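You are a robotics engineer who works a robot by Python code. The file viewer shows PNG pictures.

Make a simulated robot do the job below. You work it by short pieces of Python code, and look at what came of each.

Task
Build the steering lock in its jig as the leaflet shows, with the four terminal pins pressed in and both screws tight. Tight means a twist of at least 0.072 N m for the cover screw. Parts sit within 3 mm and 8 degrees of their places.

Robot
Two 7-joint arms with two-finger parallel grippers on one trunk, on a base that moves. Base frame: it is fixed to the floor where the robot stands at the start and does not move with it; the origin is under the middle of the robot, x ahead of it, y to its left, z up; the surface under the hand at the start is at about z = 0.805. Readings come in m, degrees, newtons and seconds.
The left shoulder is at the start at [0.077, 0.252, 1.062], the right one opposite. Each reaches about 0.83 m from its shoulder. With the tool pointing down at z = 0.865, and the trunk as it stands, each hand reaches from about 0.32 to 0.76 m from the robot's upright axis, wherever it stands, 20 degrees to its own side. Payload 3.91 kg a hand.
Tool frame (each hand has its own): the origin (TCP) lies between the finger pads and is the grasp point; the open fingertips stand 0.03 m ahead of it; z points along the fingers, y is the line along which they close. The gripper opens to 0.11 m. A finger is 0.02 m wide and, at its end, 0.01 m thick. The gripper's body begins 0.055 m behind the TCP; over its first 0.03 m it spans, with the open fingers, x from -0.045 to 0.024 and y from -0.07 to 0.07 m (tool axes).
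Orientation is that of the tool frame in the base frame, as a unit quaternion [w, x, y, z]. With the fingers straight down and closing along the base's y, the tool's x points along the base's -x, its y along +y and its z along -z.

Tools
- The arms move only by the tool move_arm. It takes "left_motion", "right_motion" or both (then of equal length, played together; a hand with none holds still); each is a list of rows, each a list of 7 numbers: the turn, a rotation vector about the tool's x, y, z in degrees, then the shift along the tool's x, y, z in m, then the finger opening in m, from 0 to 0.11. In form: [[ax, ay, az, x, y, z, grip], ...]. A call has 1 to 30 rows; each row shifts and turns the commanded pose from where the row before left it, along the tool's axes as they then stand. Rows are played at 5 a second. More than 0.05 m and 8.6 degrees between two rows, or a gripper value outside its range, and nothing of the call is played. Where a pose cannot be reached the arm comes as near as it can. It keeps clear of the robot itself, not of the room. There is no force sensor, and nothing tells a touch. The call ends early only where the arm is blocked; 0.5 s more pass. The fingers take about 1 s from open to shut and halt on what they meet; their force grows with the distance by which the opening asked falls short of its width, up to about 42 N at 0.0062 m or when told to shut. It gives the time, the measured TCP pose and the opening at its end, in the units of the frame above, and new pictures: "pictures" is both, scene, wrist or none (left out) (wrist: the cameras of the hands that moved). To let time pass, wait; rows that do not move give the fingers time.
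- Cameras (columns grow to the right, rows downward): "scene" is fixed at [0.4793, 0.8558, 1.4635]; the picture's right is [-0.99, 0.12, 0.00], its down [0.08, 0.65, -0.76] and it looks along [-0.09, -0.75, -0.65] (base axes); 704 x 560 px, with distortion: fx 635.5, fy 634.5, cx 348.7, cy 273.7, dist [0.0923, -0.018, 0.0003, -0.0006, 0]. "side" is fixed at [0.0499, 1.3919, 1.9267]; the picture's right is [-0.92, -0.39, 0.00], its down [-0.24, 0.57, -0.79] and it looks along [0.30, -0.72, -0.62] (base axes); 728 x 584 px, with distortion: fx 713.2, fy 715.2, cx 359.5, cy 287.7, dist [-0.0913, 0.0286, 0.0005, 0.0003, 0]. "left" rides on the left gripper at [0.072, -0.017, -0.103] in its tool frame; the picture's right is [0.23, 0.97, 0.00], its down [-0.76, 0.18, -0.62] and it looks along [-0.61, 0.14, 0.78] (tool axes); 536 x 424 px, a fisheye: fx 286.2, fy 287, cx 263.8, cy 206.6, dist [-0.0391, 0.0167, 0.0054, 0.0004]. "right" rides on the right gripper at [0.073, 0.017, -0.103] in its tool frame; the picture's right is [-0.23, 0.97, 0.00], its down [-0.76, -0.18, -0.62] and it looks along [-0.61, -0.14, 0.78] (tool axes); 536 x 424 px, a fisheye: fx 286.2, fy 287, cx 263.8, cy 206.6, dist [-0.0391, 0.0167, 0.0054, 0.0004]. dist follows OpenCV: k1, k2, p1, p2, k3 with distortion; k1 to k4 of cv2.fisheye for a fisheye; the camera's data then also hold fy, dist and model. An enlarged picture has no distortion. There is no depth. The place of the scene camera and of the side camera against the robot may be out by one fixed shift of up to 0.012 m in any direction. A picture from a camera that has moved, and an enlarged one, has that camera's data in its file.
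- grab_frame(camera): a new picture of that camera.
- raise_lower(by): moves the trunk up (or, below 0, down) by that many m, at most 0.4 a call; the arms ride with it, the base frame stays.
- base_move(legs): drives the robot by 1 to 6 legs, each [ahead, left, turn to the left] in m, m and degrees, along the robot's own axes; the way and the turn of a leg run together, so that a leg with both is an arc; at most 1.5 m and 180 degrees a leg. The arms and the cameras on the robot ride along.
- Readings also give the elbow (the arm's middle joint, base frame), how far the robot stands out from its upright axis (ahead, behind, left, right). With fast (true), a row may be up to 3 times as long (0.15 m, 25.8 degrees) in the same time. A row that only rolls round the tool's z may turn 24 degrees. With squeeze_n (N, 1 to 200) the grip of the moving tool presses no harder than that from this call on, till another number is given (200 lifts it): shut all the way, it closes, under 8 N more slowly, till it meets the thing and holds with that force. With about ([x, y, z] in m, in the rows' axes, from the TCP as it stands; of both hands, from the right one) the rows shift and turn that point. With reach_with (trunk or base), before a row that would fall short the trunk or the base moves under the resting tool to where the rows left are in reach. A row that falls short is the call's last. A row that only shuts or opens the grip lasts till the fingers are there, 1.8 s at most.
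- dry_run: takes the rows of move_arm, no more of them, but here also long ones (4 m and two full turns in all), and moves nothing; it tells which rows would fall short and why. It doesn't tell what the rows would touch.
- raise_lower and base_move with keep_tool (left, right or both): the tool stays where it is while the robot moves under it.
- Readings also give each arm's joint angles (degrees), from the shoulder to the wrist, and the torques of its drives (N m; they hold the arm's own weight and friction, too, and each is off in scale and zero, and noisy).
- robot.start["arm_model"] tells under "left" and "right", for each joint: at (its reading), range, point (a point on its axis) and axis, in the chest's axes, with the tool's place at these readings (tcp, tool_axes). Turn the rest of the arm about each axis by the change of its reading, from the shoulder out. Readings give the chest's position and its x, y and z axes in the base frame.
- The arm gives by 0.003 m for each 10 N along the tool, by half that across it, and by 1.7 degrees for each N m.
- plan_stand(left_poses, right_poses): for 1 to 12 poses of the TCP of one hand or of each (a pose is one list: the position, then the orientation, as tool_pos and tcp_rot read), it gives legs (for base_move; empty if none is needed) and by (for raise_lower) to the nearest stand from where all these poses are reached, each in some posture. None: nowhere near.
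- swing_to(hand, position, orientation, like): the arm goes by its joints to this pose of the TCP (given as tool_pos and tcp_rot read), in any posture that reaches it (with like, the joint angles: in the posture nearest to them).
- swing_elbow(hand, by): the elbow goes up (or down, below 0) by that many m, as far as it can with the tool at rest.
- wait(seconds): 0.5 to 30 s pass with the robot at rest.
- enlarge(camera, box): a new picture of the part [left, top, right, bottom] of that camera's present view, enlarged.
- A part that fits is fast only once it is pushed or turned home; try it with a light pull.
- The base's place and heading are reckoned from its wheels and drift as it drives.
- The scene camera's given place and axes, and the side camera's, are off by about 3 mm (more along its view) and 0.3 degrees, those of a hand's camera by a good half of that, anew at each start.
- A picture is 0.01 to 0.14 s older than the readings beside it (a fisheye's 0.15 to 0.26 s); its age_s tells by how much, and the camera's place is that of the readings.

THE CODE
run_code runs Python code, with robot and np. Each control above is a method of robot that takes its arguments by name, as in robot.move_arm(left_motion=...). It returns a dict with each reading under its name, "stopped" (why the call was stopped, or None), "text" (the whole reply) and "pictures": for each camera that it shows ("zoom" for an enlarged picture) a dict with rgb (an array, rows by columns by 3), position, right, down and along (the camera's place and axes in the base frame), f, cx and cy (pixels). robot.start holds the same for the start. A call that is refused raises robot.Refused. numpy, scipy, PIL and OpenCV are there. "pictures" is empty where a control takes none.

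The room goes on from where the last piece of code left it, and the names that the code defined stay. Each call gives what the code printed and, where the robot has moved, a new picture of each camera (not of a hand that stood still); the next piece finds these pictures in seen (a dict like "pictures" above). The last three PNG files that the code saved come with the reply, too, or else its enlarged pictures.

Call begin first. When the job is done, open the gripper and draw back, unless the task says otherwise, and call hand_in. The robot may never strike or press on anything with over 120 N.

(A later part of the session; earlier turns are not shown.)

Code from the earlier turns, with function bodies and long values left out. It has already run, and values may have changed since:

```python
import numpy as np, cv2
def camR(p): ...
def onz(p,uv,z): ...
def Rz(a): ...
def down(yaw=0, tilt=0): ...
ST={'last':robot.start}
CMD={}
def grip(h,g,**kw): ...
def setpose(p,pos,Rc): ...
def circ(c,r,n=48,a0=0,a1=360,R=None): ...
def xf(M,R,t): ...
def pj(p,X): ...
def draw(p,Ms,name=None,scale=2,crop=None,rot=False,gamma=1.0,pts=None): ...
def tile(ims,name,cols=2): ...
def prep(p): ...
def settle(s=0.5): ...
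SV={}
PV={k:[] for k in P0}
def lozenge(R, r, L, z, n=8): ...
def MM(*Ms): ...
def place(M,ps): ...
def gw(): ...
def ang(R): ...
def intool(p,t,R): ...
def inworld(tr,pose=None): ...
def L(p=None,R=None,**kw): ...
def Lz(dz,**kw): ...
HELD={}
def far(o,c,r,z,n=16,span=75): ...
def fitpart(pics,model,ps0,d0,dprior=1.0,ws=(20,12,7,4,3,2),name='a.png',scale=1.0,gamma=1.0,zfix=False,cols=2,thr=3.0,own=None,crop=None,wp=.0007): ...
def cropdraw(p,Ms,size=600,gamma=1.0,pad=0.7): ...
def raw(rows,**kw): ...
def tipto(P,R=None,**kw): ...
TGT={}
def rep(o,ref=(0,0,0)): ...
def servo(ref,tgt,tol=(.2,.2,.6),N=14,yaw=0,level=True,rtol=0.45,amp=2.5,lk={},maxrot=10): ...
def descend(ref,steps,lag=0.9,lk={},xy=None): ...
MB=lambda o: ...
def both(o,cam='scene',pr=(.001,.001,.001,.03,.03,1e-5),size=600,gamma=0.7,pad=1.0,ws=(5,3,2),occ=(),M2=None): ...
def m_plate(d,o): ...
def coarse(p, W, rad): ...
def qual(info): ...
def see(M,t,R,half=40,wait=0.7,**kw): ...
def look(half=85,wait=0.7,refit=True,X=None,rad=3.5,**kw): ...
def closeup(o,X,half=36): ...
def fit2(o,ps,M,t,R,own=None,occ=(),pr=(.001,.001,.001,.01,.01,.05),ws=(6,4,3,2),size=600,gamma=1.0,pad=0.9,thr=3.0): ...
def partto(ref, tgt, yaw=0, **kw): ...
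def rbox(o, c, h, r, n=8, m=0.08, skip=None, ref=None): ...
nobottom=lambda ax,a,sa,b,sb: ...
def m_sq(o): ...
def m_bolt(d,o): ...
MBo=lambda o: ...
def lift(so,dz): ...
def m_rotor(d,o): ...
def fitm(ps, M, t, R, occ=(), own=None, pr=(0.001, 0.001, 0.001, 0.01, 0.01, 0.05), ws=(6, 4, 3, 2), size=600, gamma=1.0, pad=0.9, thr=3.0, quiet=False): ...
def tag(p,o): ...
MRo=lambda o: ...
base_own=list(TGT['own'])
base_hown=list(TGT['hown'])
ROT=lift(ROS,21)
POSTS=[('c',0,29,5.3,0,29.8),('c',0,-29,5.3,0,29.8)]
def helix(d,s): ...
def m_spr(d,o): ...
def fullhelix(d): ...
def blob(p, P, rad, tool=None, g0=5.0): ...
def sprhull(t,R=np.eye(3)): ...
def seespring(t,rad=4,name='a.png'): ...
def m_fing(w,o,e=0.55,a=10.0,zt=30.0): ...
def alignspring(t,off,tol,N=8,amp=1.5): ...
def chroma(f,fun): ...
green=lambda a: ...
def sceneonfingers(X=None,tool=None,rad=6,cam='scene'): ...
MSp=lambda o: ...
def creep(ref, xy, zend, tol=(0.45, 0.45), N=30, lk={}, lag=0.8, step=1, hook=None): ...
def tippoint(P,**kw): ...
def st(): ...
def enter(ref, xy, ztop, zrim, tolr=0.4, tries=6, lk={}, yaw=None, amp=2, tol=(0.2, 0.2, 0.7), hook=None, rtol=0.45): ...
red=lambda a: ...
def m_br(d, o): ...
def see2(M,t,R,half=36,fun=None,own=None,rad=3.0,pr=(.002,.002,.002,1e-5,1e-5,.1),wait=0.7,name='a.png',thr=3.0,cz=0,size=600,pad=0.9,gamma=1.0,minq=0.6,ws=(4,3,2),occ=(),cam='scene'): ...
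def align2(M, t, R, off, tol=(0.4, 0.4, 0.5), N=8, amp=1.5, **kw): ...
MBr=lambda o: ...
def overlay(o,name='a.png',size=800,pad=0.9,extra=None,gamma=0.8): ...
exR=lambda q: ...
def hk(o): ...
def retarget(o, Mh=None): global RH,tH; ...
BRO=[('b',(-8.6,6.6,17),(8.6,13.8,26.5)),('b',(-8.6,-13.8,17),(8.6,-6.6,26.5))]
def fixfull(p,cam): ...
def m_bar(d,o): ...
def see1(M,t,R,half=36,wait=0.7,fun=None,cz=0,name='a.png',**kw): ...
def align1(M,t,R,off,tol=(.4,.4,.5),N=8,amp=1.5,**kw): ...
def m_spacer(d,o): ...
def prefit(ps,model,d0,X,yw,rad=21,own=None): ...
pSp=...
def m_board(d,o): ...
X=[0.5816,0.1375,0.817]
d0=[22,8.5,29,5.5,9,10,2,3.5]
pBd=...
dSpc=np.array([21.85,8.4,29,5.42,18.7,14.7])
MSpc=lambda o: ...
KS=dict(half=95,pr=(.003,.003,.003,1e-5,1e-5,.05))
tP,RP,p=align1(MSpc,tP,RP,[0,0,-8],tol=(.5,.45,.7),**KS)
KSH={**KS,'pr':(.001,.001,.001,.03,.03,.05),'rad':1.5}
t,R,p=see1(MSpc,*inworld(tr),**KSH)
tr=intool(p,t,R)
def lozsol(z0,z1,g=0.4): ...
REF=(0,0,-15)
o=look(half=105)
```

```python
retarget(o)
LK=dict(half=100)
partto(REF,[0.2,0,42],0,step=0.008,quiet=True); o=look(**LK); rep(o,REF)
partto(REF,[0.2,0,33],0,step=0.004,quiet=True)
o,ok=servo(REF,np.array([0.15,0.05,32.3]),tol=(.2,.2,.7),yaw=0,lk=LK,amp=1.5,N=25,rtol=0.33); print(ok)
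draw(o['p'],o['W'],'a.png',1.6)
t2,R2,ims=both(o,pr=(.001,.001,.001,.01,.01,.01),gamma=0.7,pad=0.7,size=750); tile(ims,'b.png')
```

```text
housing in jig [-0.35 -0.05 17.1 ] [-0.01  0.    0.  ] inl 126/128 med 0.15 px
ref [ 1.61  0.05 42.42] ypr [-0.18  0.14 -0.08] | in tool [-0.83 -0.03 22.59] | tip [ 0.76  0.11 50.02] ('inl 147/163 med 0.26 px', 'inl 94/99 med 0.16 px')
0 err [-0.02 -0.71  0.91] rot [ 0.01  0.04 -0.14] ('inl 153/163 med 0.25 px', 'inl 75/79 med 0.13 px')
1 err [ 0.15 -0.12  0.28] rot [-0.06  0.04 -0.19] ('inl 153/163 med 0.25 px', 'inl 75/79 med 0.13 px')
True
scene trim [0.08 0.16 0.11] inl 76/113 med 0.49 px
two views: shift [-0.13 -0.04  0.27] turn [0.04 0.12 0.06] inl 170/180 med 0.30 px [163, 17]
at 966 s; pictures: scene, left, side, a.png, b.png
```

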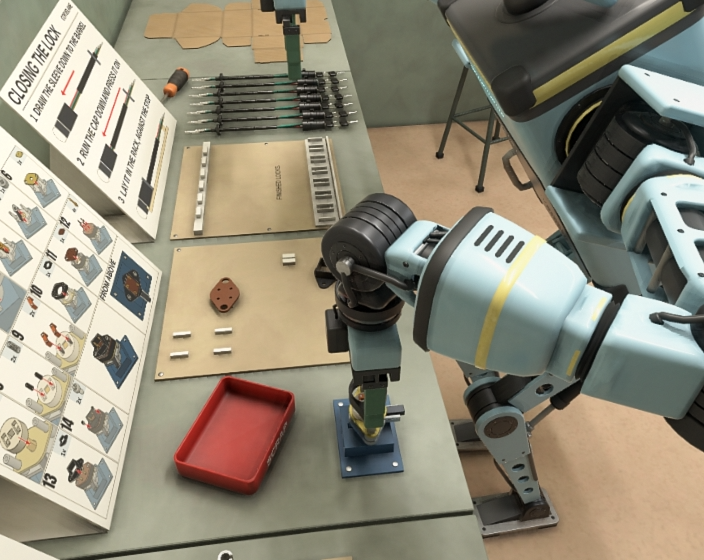

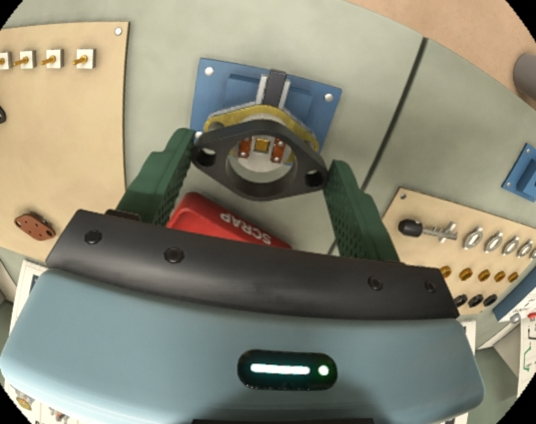

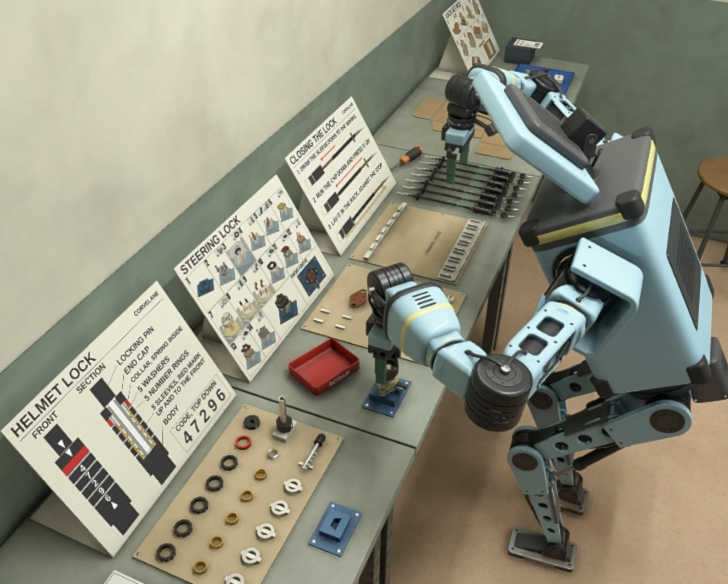

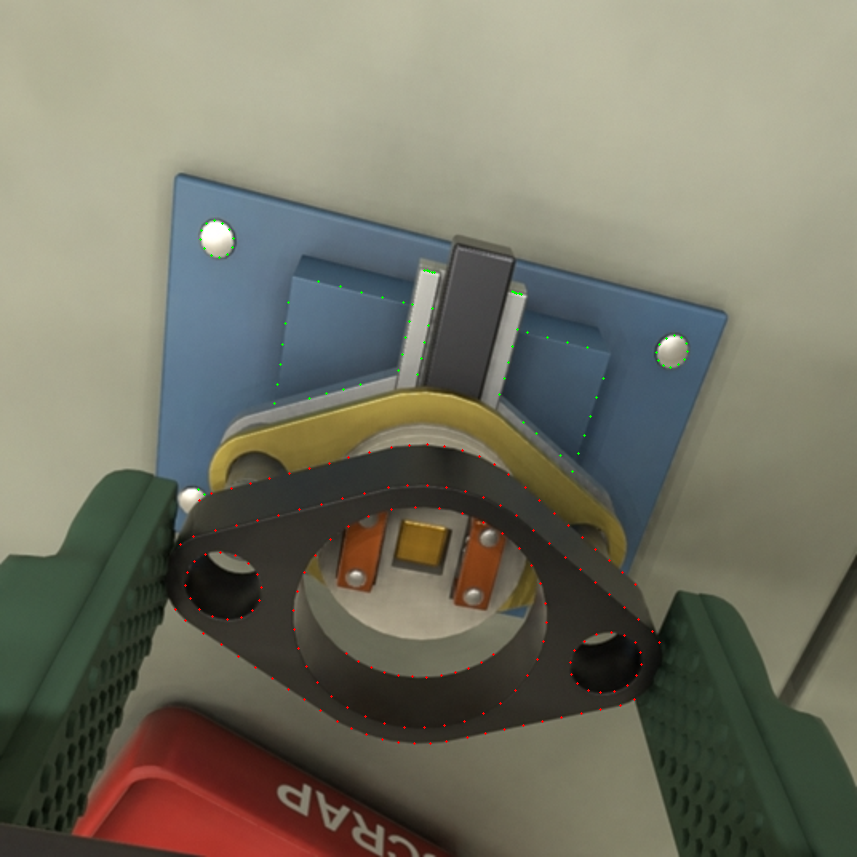

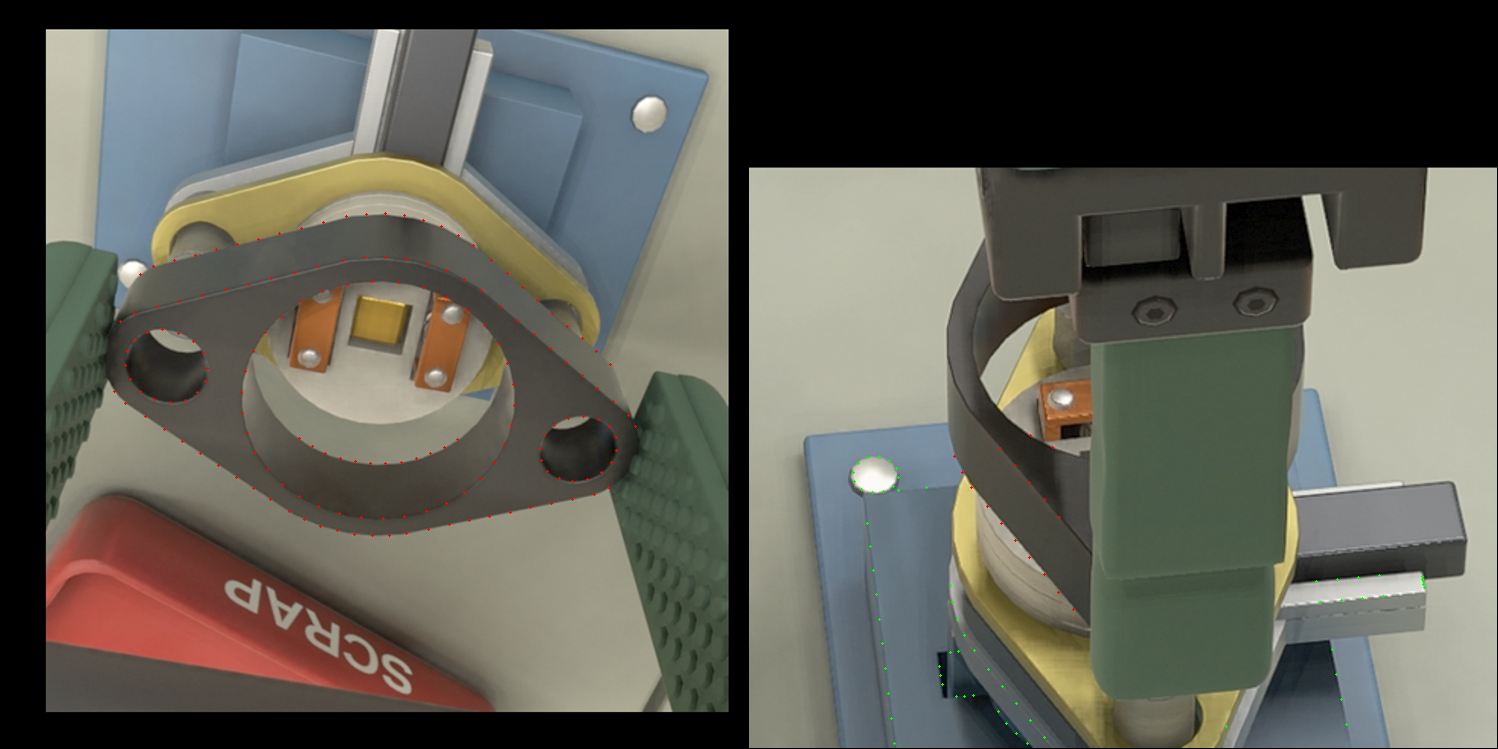

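```python
o,ok=descend(REF,[2,1,1,2,2,2,1,1,1,2,2,2,1],lag=1.2,lk=LK); print(ok)
draw(o['p'],o['W'],'a.png',1.6)
```

```text
ref [ 0.3  -0.06 32.58] ypr [-0.18  0.04 -0.04] | in tool [-0.85 -0.03 22.62] | tip [-0.59 -0.01 40.21] ('inl 153/163 med 0.24 px', 'inl 75/79 med 0.15 px')
lag 0.00 ref [ 0.25 -0.08 30.59] ypr [-0.18  0.08 -0.06] | in tool [-0.83 -0.02 22.59] | tip [-0.62 -0.03 38.19] ('inl 148/163 med 0.25 px', 'inl 74/78 med 0.16 px')
lag -0.10 ref [ 0.22 -0.06 29.48] ypr [-0.13  0.08  0.  ] | in tool [-0.84 -0.03 22.62] | tip [-0.66 -0.02 37.1 ] ('inl 150/163 med 0.24 px', 'inl 74/78 med 0.16 px')
lag -0.15 ref [ 0.19 -0.03 28.39] ypr [-0.17  0.06 -0.05] | in tool [-0.85 -0.03 22.62] | tip [-0.7   0.03 36.02] ('inl 149/163 med 0.26 px', 'inl 74/78 med 0.14 px')
lag -0.18 ref [ 0.18 -0.02 26.28] ypr [-0.18  0.07 -0.05] | in tool [-0.84 -0.03 22.62] | tip [-0.71  0.04 33.91] ('inl 143/163 med 0.26 px', 'inl 74/78 med 0.15 px')
lag -0.18 ref [ 0.14  0.04 24.19] ypr [-0.16  0.11 -0.07] | in tool [-0.85 -0.02 22.63] | tip [-0.73  0.09 31.82] ('inl 144/163 med 0.25 px', 'inl 74/78 med 0.15 px')
lag 0.30 ref [ 0.37  0.79 22.59] ypr [-0.14  0.11  0.01] | in tool [-0.85 -0.02 22.64] | tip [-0.52  0.84 30.24] ('inl 142/163 med 0.22 px', 'inl 73/77 med 0.16 px')
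lag -0.37 ref [ 0.36  0.79 21.06] ypr [-0.12  0.08  0.08] | in tool [-0.84 -0.02 22.62] | tip [-0.52  0.82 28.69] ('inl 141/163 med 0.26 px', 'inl 73/77 med 0.14 px')
lag -0.07 ref [ 0.39  0.66 20.18] ypr [-0.07  0.1   0.13] | in tool [-0.85 -0.02 22.63] | tip [-0.48  0.67 27.82] ('inl 138/163 med 0.22 px', 'inl 73/77 med 0.14 px')
lag -0.13 ref [ 0.28  0.49 19.08] ypr [-0.07  0.21  0.15] | in tool [-0.84 -0.03 22.64] | tip [-0.57  0.51 26.73] ('inl 134/163 med 0.22 px', 'inl 73/77 med 0.17 px')
lag 0.37 ref [ 0.34  0.46 17.52] ypr [-0.11  0.23  0.11] | in tool [-0.83 -0.03 22.61] | tip [-0.48  0.49 25.13] ('inl 131/163 med 0.22 px', 'inl 72/77 med 0.16 px')
lag 0.12 ref [ 0.34  0.45 15.45] ypr [-0.05  0.22  0.21] | in tool [-0.83 -0.04 22.62] | tip [-0.49  0.47 23.08] ('inl 138/163 med 0.20 px', 'inl 72/77 med 0.16 px')
lag -0.02 ref [ 0.33  0.53 13.37] ypr [0.06 0.21 0.09] | in tool [-0.84 -0.03 22.64] | tip [-0.52  0.56 21.02] ('inl 131/163 med 0.22 px', 'inl 153/158 med 0.21 px')
lag -0.12 ref [ 0.2  -0.36 12.26] ypr [0.1  0.25 0.08] | in tool [-0.83 -0.04 22.62] | tip [-0.63 -0.31 19.88] ('inl 125/163 med 0.22 px', 'inl 153/158 med 0.22 px')
True
at 982 s; pictures: scene, left, side, a.png
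```

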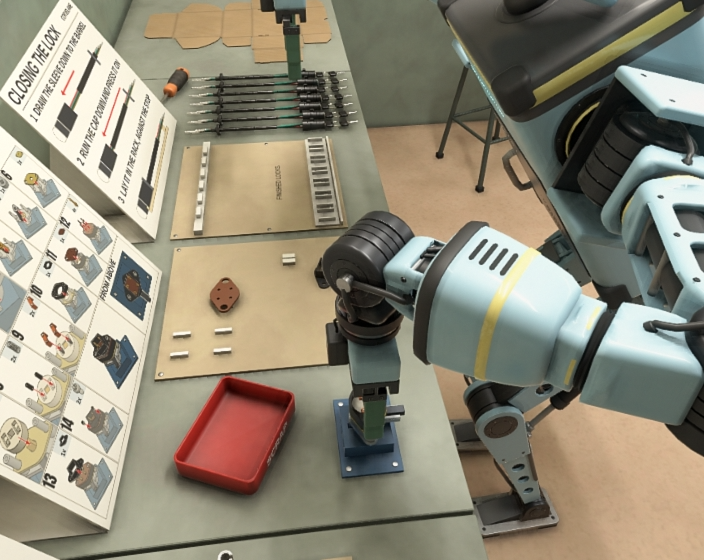

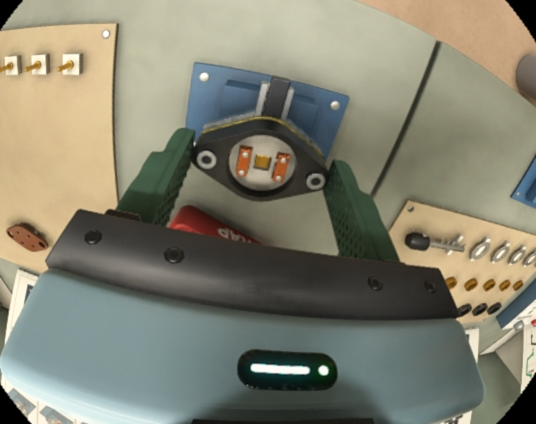

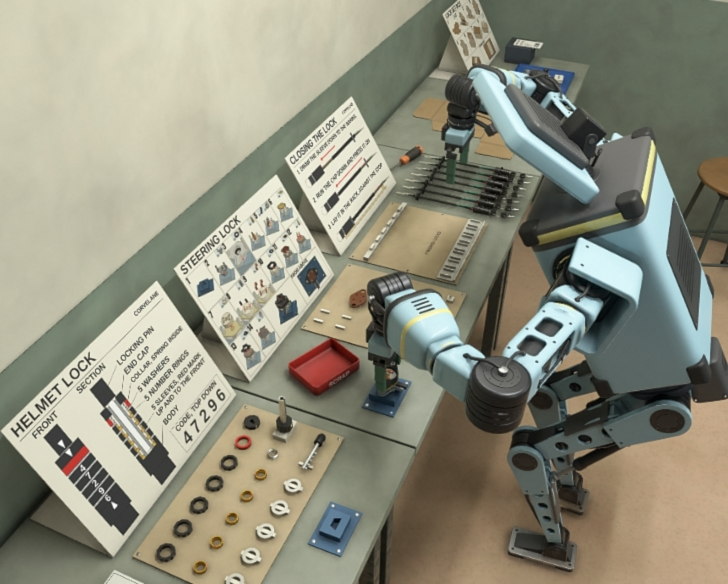

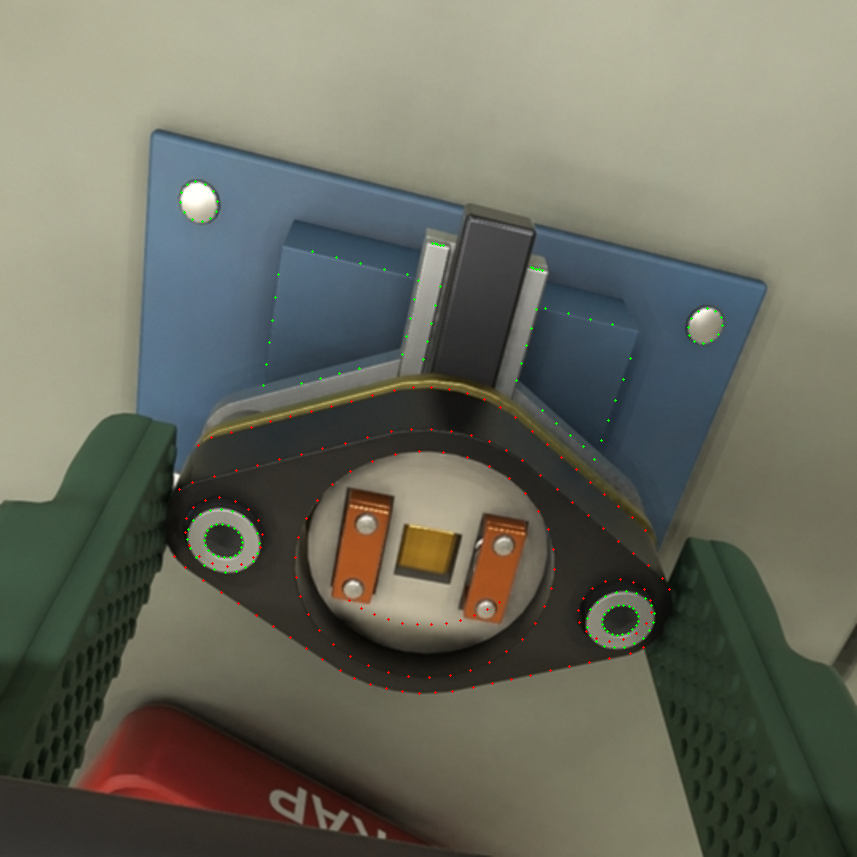

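```python
o,ok=descend(REF,[1,1],lag=0.6,lk=LK); print(ok)
tP,RP=o['part']
grip('left',0.083,squeeze_n=200); settle(0.5); HELD.clear()
raw([(0,0,4)]*3); Lz(0.018,quiet=True)
SPC=lozsol(10.5,25.7)
TGT['own']=base_own+ROT+BRO+SPC; TGT['hown']=base_hown+ROT+BRO+SPC
o=look(**LK); retarget(o); o=look(wait=0,**LK); rep(o)
pc=tag(closeup(o,tP,75),o)
tP,RP,ims=fitm([pc],MSpc,tP,RP,occ=POSTS+[('c',0,0,18,11,21)],pad=0.62,size=900,gamma=0.7)
tile(ims,'a.png',1)
```

```text
ref [ 0.19 -0.37 12.29] ypr [0.07 0.26 0.05] | in tool [-0.82 -0.04 22.61] | tip [-0.62 -0.32 19.91] ('inl 126/163 med 0.22 px', 'inl 152/158 med 0.23 px')
lag 0.41 ref [ 0.32  0.08 11.7 ] ypr [0.07 0.26 0.13] | in tool [-0.83 -0.04 22.62] | tip [-0.5   0.11 19.33] ('inl 129/163 med 0.22 px', 'inl 153/158 med 0.21 px')
lag 0.48 ref [ 0.03  0.04 10.98] ypr [0.04 0.66 0.11] | in tool [-0.64 -0.07 22.28] | tip [-0.51  0.11 18.26] ('inl 128/163 med 0.29 px', 'inl 155/158 med 0.21 px')
True
left t 984.7 pos [0.4062 0.3993 0.8872] yaw/tilt/roll [-0.69 -0.46  0.11] grip 0.0828 meas-cmd mm [-0.3 -0.4 -0.6] rot [-0.01  0.09 -0.14]
housing in jig [-0.33 -0.07 17.1 ] [-0.24  0.    0.  ] inl 159/163 med 0.22 px
tip [-1.36  0.73 48.59] ('', 'inl 159/163 med 0.20 px')
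fitm at [ 0.18  0.08 25.8 ] ypr [ 0.04 -0.11 -0.  ] inl 128/140 med 0.16 px [140]
at 988 s; pictures: scene, left, side, a.png
```

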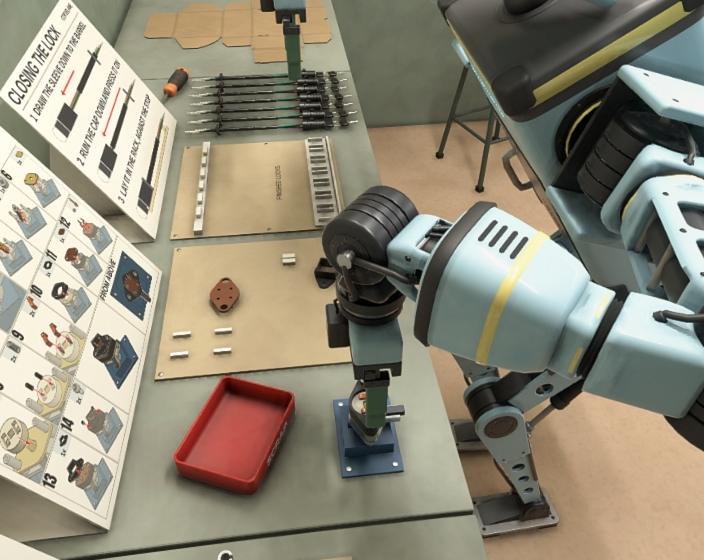

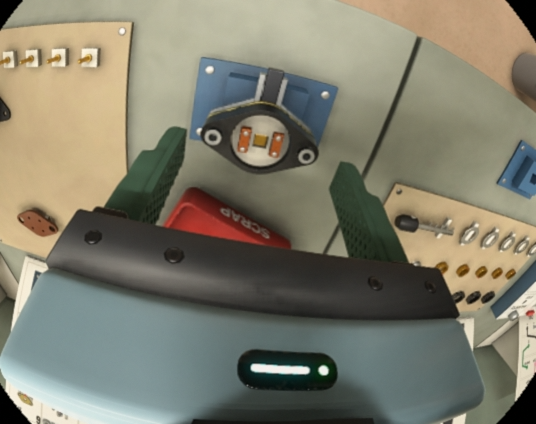

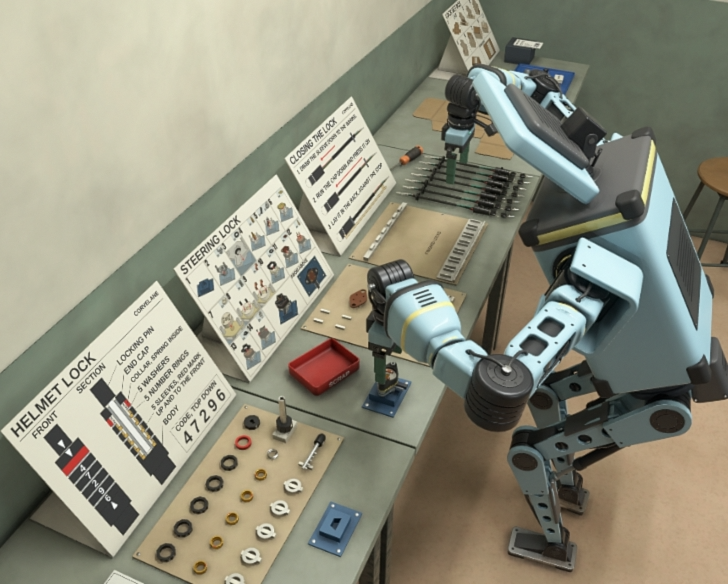

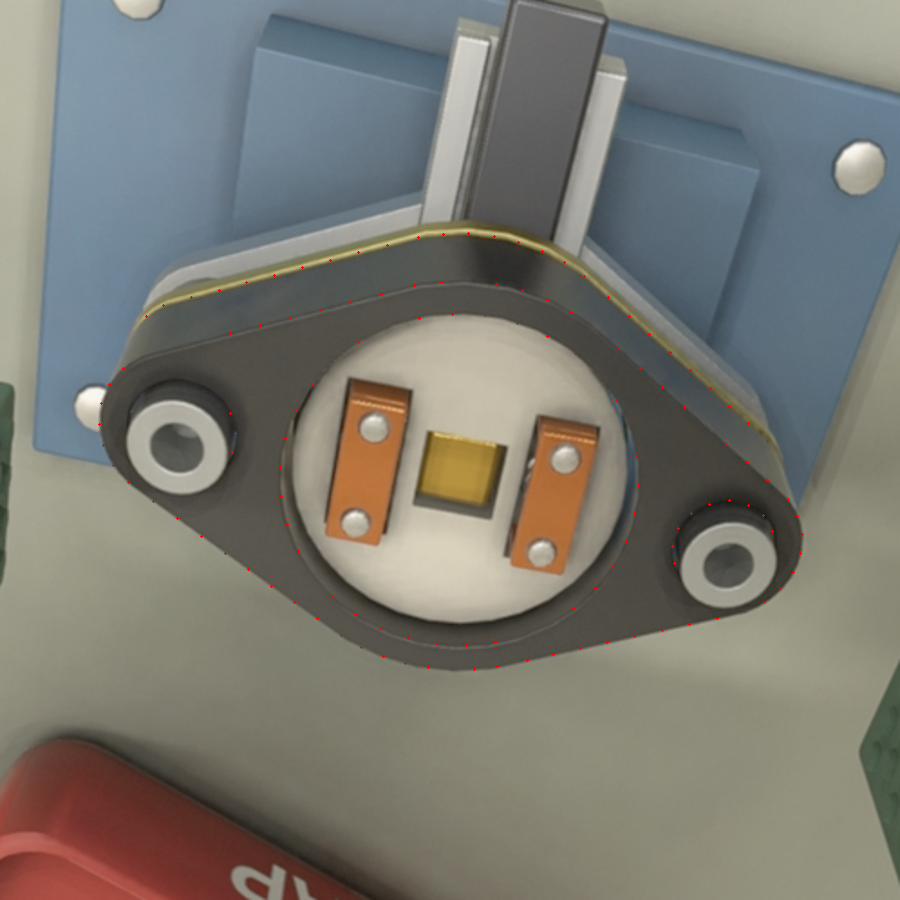

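```python
dBd=np.array([21.85,8.4,29,5.47,9,10,2.12,3.85]); MBd=lambda o:m_board(dBd,o)
L([0.407,0.400,0.94],down(0),quiet=True,g=0.083)
L([pBd[0],pBd[1],0.94],down(-0.5),quiet=True); tipto(pBd[:3]+[0,0,0.022],step=0.02); grip('left',0.082); print(ST['last']['left_joint angles'])
tD,RD,p=see1(MBd,pBd[:3],Rz(pBd[3]),rad=5,**{**KS,'pr':(.003,.003,.003,.01,.01,.05)})
tipto(tD+[0,0,0.005],down(ang(RD)[0]),step=0.006,quiet=True); RD=Rz(ang(RD)[0])
tD,RD,p=align1(MBd,tD,RD,[0,0,3.6],tol=(.8,.8,.6),**KS)
raw([(0,0,-2)]*3+[(0,0,-1)])
tD,RD,p=align1(MBd,tD,RD,[0,0,-3.4],tol=(.5,.45,.3),amp=1.2,N=14,**KS)
cropdraw(p,[xf(MBd(RD.T@(p['position']-tD)*1000),RD,tD)],1000,pad=0.6).save('a.png')
```

```text
left t 991.6 pos [0.5799 0.138  0.8665] yaw/tilt/roll [-0.8   0.11  0.12] grip 0.0828 meas-cmd mm [-1.7  0.5 -2.6] rot [ 0.11 -0.12 -0.3 ]
left t 992.3 pos [0.5801 0.138  0.8664] yaw/tilt/roll [-0.8   0.11  0.12] grip 0.082 meas-cmd mm [-1.5  0.5 -2.7] rot [ 0.11 -0.12 -0.3 ]
[128.3, 26.4, -101.4, 83.6, 96.6, -82.2, 55.4]
part [0.5844 0.1384 0.8175] ypr [ 0.03 -0.04  0.15] tip in part [-2.81 -0.83 21.62] inl 152/163 med 0.12 px
part [0.5839 0.1395 0.8166] ypr [ 0.02  0.   -0.  ] tip in part [ 0.49 -1.11  5.9 ] inl 160/163 med 0.13 px
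part [0.584  0.139  0.8167] ypr [0. 0. 0.] tip in part [0.16 0.44 3.52] inl 156/163 med 0.14 px
part [0.5832 0.1395 0.817 ] ypr [0.02 0.   0.  ] tip in part [ 0.95 -0.02 -3.83] inl 151/163 med 0.15 px
part [0.583  0.1397 0.8169] ypr [0.03 0.   0.  ] tip in part [ 0.2  -0.14 -3.45] inl 151/163 med 0.17 px
at 999 s; pictures: scene, left, side, a.png
```

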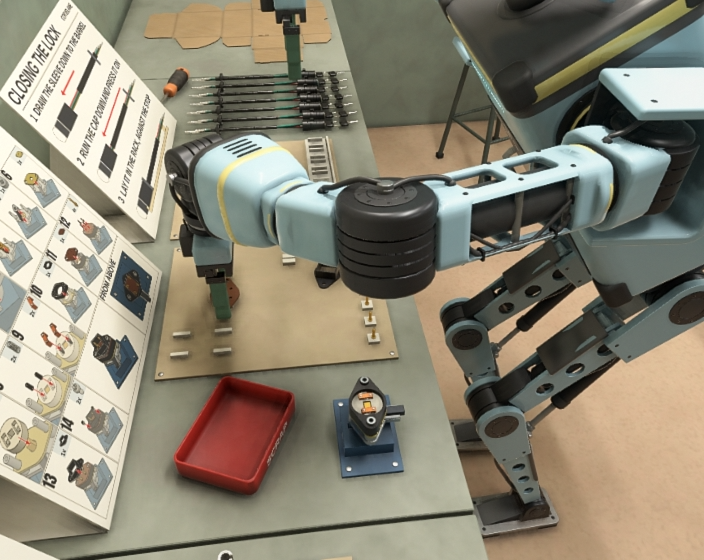

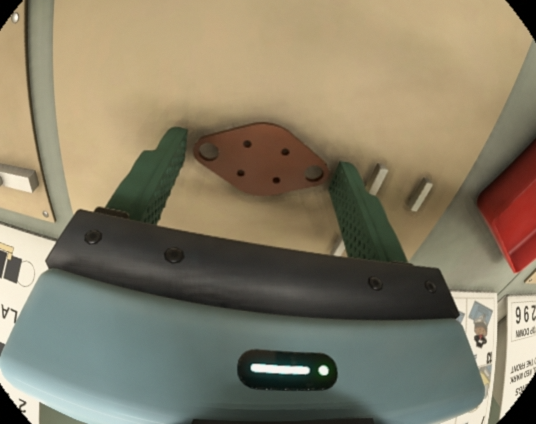

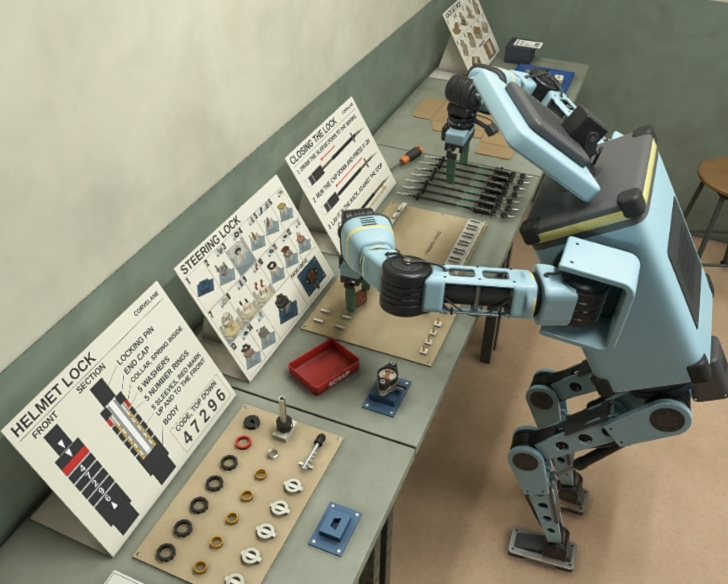

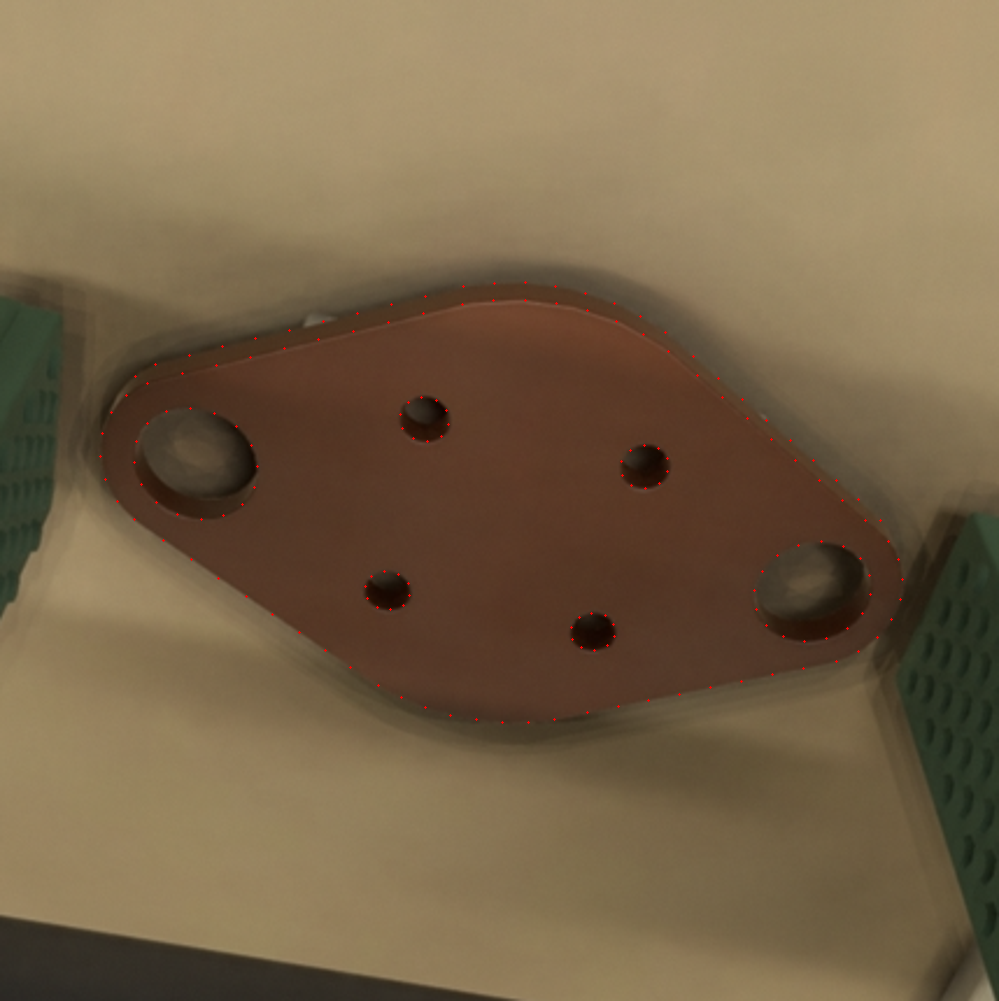

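```python
grip('left',0.0,squeeze_n=15)
t,R,p=see1(MBd,tD,RD,**KSH); tr=intool(p,t,R); print(gw(),tr[0]*1000)
raw([(0,0,2)]*3); t,R,p=see1(MBd,*inworld(tr),**KSH); tr=intool(p,t,R)
Lz(0.02,quiet=True)
t,R,p=see1(MBd,*inworld(tr),**KSH); tr=intool(p,t,R); print(gw(),tr[0]*1000)
HELD.clear(); HELD.update(M=MBd,tr=tr,solid=lozsol(-4.2,0.2),own=None,pr=(.001,.001,.001,.03,.03,.03),half=82,c=(0,0,-2),ws=(6,4,3,2))
cropdraw(p,[xf(MBd(R.T@(p['position']-t)*1000),R,t)],900,pad=0.6).save('a.png')
```

```text
left t 1000.4 pos [0.5845 0.1394 0.8421] yaw/tilt/roll [ 0.11 -0.11  0.  ] grip 0.074 meas-cmd mm [ 1.3 -0.2 -1.3] rot [-0.    0.11  0.08]
part [0.583  0.1396 0.8169] ypr [-0.31  0.03 -0.08] tip in part [ 0.16  0.01 -3.47] inl 145/155 med 0.16 px
0.074 [ 0.1567 -0.0029 26.5265]
part [0.583  0.1396 0.8229] ypr [-0.39 -0.01 -0.17] tip in part [ 0.17  0.02 -3.48] inl 148/155 med 0.14 px
part [0.583  0.1396 0.8429] ypr [-0.41 -0.07 -0.25] tip in part [ 0.15  0.01 -3.43] inl 148/155 med 0.14 px
0.074 [ 0.1535  0.0063 26.5689]
at 1004 s; pictures: scene, left, side, a.png
```

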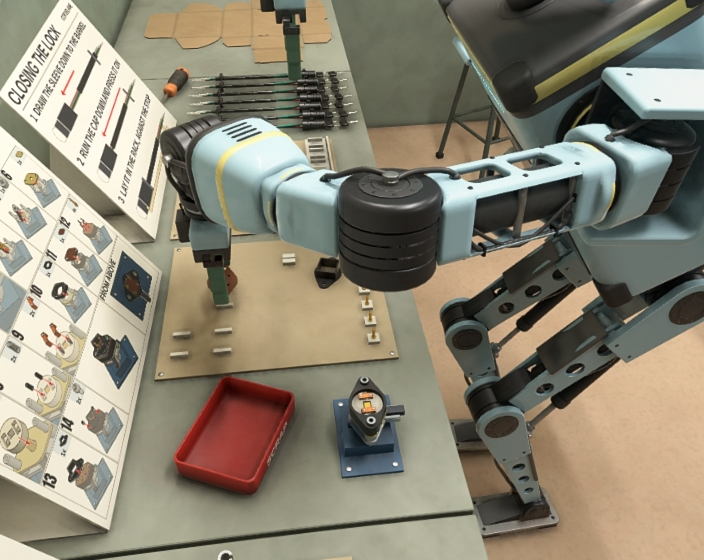

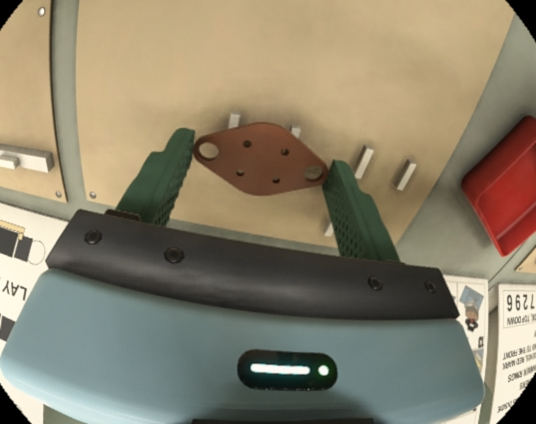

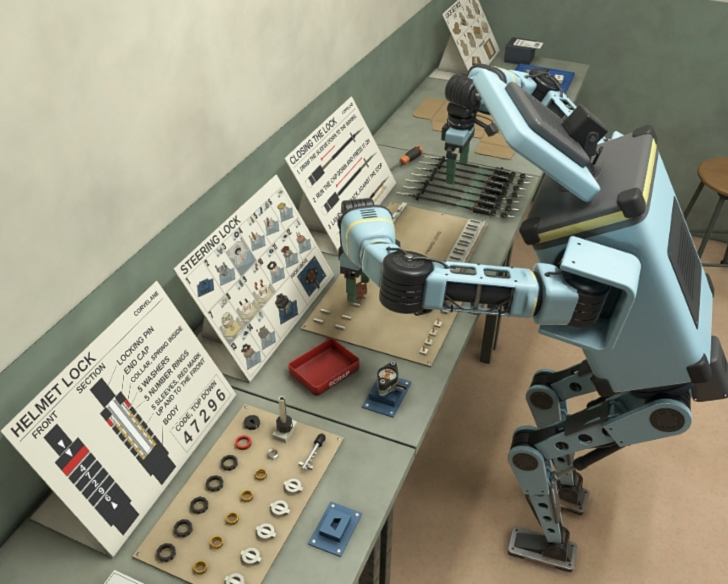

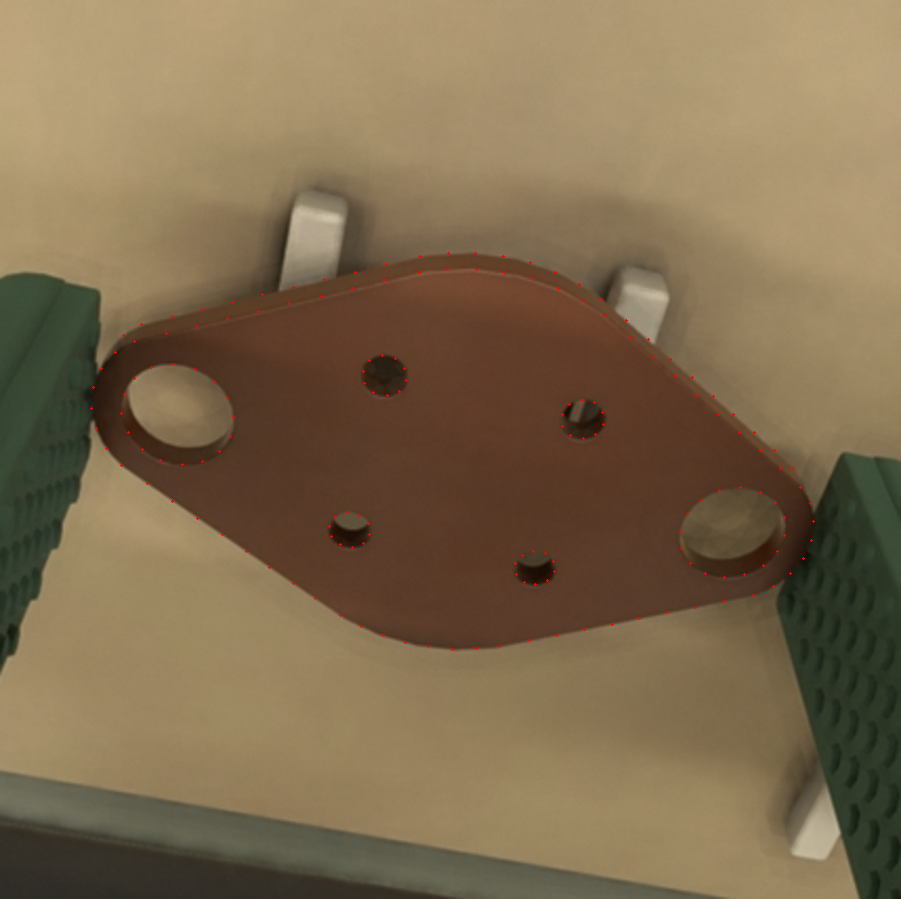

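```python
REF=(0,0,-4)
L([CMD['left'][0][0],CMD['left'][0][1],0.94],quiet=True)
partto(REF,[0,0,66],0,step=0.03)
o=look(**LK); rep(o,REF); retarget(o)
partto(REF,[0,0,42],0,step=0.008,quiet=True); o=look(**LK); rep(o,REF)
partto(REF,[0,0,33],0,step=0.004,quiet=True)
o,ok=servo(REF,np.array([0,0,32.0]),tol=(.2,.2,.6),yaw=0,lk=LK,amp=1.5,N=25,rtol=0.33); print(ok)
draw(o['p'],o['W'],'a.png',1.6)
```

```text
left t 1007.6 pos [0.4054 0.3988 0.9355] yaw/tilt/roll [-0.23 -0.    0.23] grip 0.074 meas-cmd mm [-1.7 -0.7 -0.6] rot [-0.02 -0.06 -0.03]
ref [-0.83 -1.43 66.84] ypr [-0.01  0.14  0.14] | in tool [ 0.13  0.02 26.61] | tip [-0.7  -1.43 67.45] ('inl 152/155 med 0.14 px', 'inl 138/140 med 0.15 px')
housing in jig [-0.31 -0.03 17.1 ] [-0.21  0.    0.  ] inl 140/143 med 0.18 px
ref [ 0.23  0.57 41.39] ypr [-0.04  0.17 -0.02] | in tool [ 0.19  0.01 26.51] | tip [ 0.43  0.58 41.9 ] ('inl 149/155 med 0.13 px', 'inl 78/82 med 0.16 px')
0 err [ 0.1  -0.25  0.67] rot [ 0.    0.12 -0.07] ('inl 152/155 med 0.14 px', 'inl 74/78 med 0.12 px')
1 err [-0.74 -0.15 -1.  ] rot [ 0.03  0.09 -0.05] ('inl 149/155 med 0.13 px', 'inl 74/78 med 0.15 px')
2 err [ 0.22 -0.24  1.06] rot [-0.07  0.14 -0.13] ('inl 151/155 med 0.14 px', 'inl 74/78 med 0.13 px')
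3 err [ 0.33 -0.26 -0.05] rot [ 0.03  0.11 -0.05] ('inl 152/155 med 0.14 px', 'inl 73/78 med 0.14 px')
4 err [ 0.54 -0.21 -0.02] rot [ 0.1   0.17 -0.02] ('inl 151/155 med 0.15 px', 'inl 74/78 med 0.15 px')
5 err [0.59 0.8  0.  ] rot [-0.08  0.21 -0.15] ('inl 150/155 med 0.15 px', 'inl 73/77 med 0.14 px')
6 err [-0.37 -0.44  0.13] rot [-0.01  0.09 -0.09] ('inl 151/155 med 0.13 px', 'inl 74/78 med 0.14 px')
7 err [-0.38 -0.45  0.08] rot [ 0.01  0.09 -0.09] ('inl 149/155 med 0.14 px', 'inl 74/78 med 0.15 px')
8 err [ 0.71 -0.1   0.07] rot [ 0.06  0.18 -0.04] ('inl 150/155 med 0.14 px', 'inl 74/78 med 0.15 px')
9 err [ 0.18 -0.09  0.  ] rot [ 0.01  0.13 -0.08] ('inl 151/155 med 0.14 px', 'inl 74/78 med 0.13 px')
True
at 1024 s; pictures: scene, left, side, a.png
```

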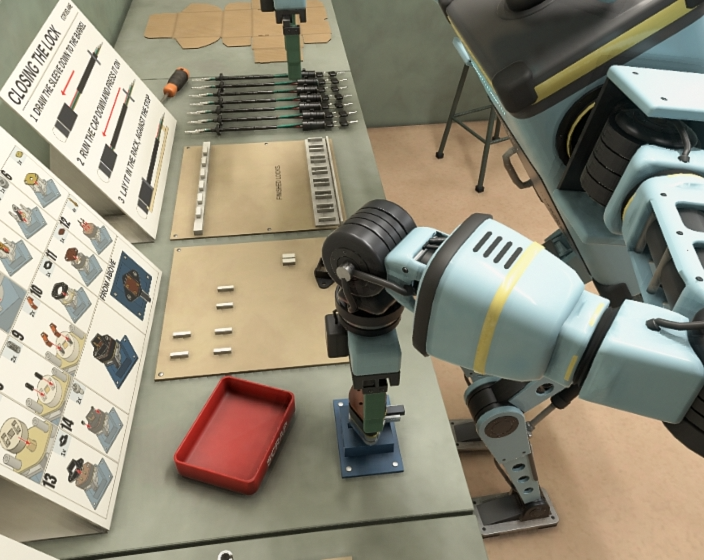

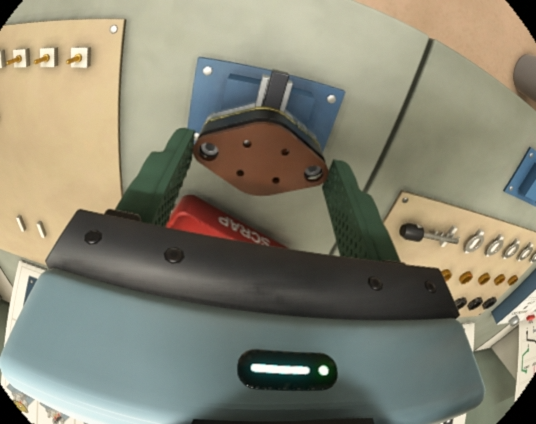

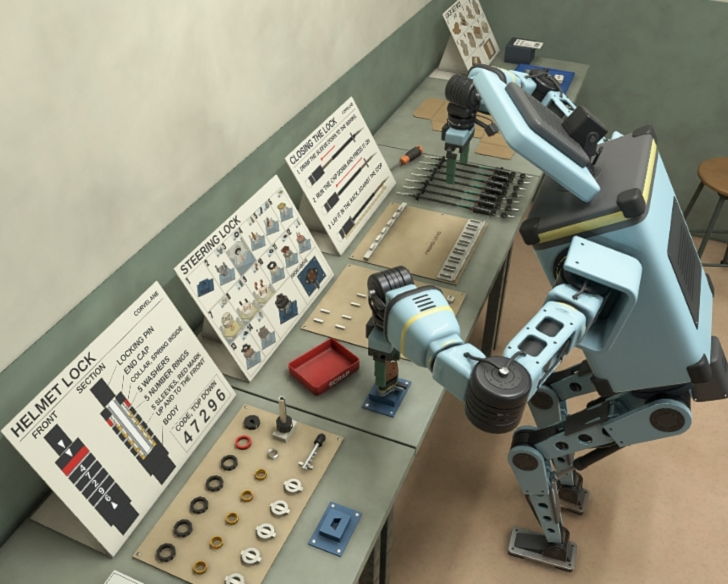

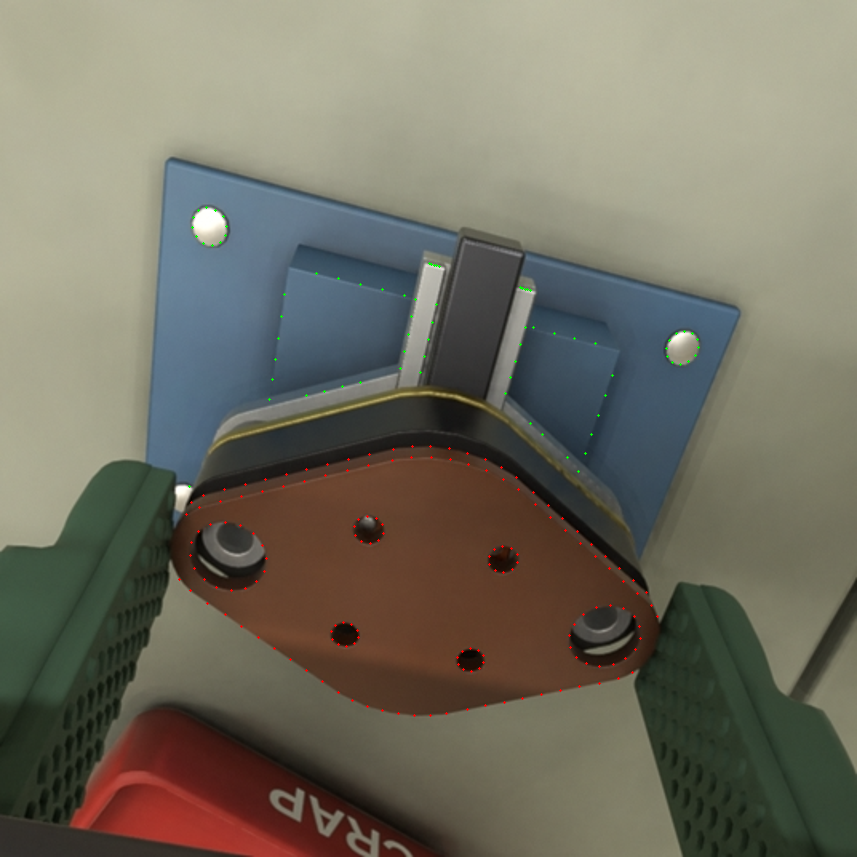

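```python
o,ok=descend(REF,[1,1,1,1,1,1],lag=1.1,lk=LK); print(ok)
draw(o['p'],o['W'],'a.png',1.6)
```

```text
ref [ 0.21 -0.09 31.95] ypr [-0.09  0.1  -0.01] | in tool [ 0.21  0.03 26.48] | tip [ 0.42 -0.09 32.43] ('inl 151/155 med 0.14 px', 'inl 74/78 med 0.13 px')
lag 0.01 ref [ 0.17 -0.13 30.96] ypr [-0.08  0.14  0.02] | in tool [ 0.24  0.03 26.43] | tip [ 0.42 -0.13 31.39] ('inl 151/155 med 0.14 px', 'inl 73/78 med 0.14 px')
lag -0.11 ref [ 0.16 -0.09 29.84] ypr [-0.02  0.13  0.09] | in tool [ 0.23  0.02 26.46] | tip [ 0.38 -0.09 30.3 ] ('inl 149/155 med 0.12 px', 'inl 72/77 med 0.15 px')
lag -0.10 ref [ 0.12 -0.07 28.8 ] ypr [-0.02  0.12  0.07] | in tool [ 0.21  0.02 26.48] | tip [ 0.33 -0.07 29.28] ('inl 146/155 med 0.12 px', 'inl 72/77 med 0.17 px')
lag -0.22 ref [ 0.15 -0.04 27.63] ypr [-0.03  0.1   0.11] | in tool [ 0.17  0.03 26.55] | tip [ 0.32 -0.05 28.17] ('inl 145/155 med 0.15 px', 'inl 72/77 med 0.14 px')
lag -0.11 ref [ 0.09 -0.05 26.62] ypr [-0.06  0.14  0.11] | in tool [ 0.21 -0.01 26.49] | tip [ 0.3  -0.02 27.11] ('inl 141/155 med 0.22 px', 'inl 72/77 med 0.17 px')
lag 0.20 ref [ 0.15 -0.06 25.88] ypr [-0.03  0.03  0.02] | in tool [ 0.22 -0.01 26.47] | tip [ 0.37 -0.03 26.34] ('inl 140/155 med 0.21 px', 'inl 153/157 med 0.15 px')
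True
at 1031 s; pictures: scene, left, side, a.png
```

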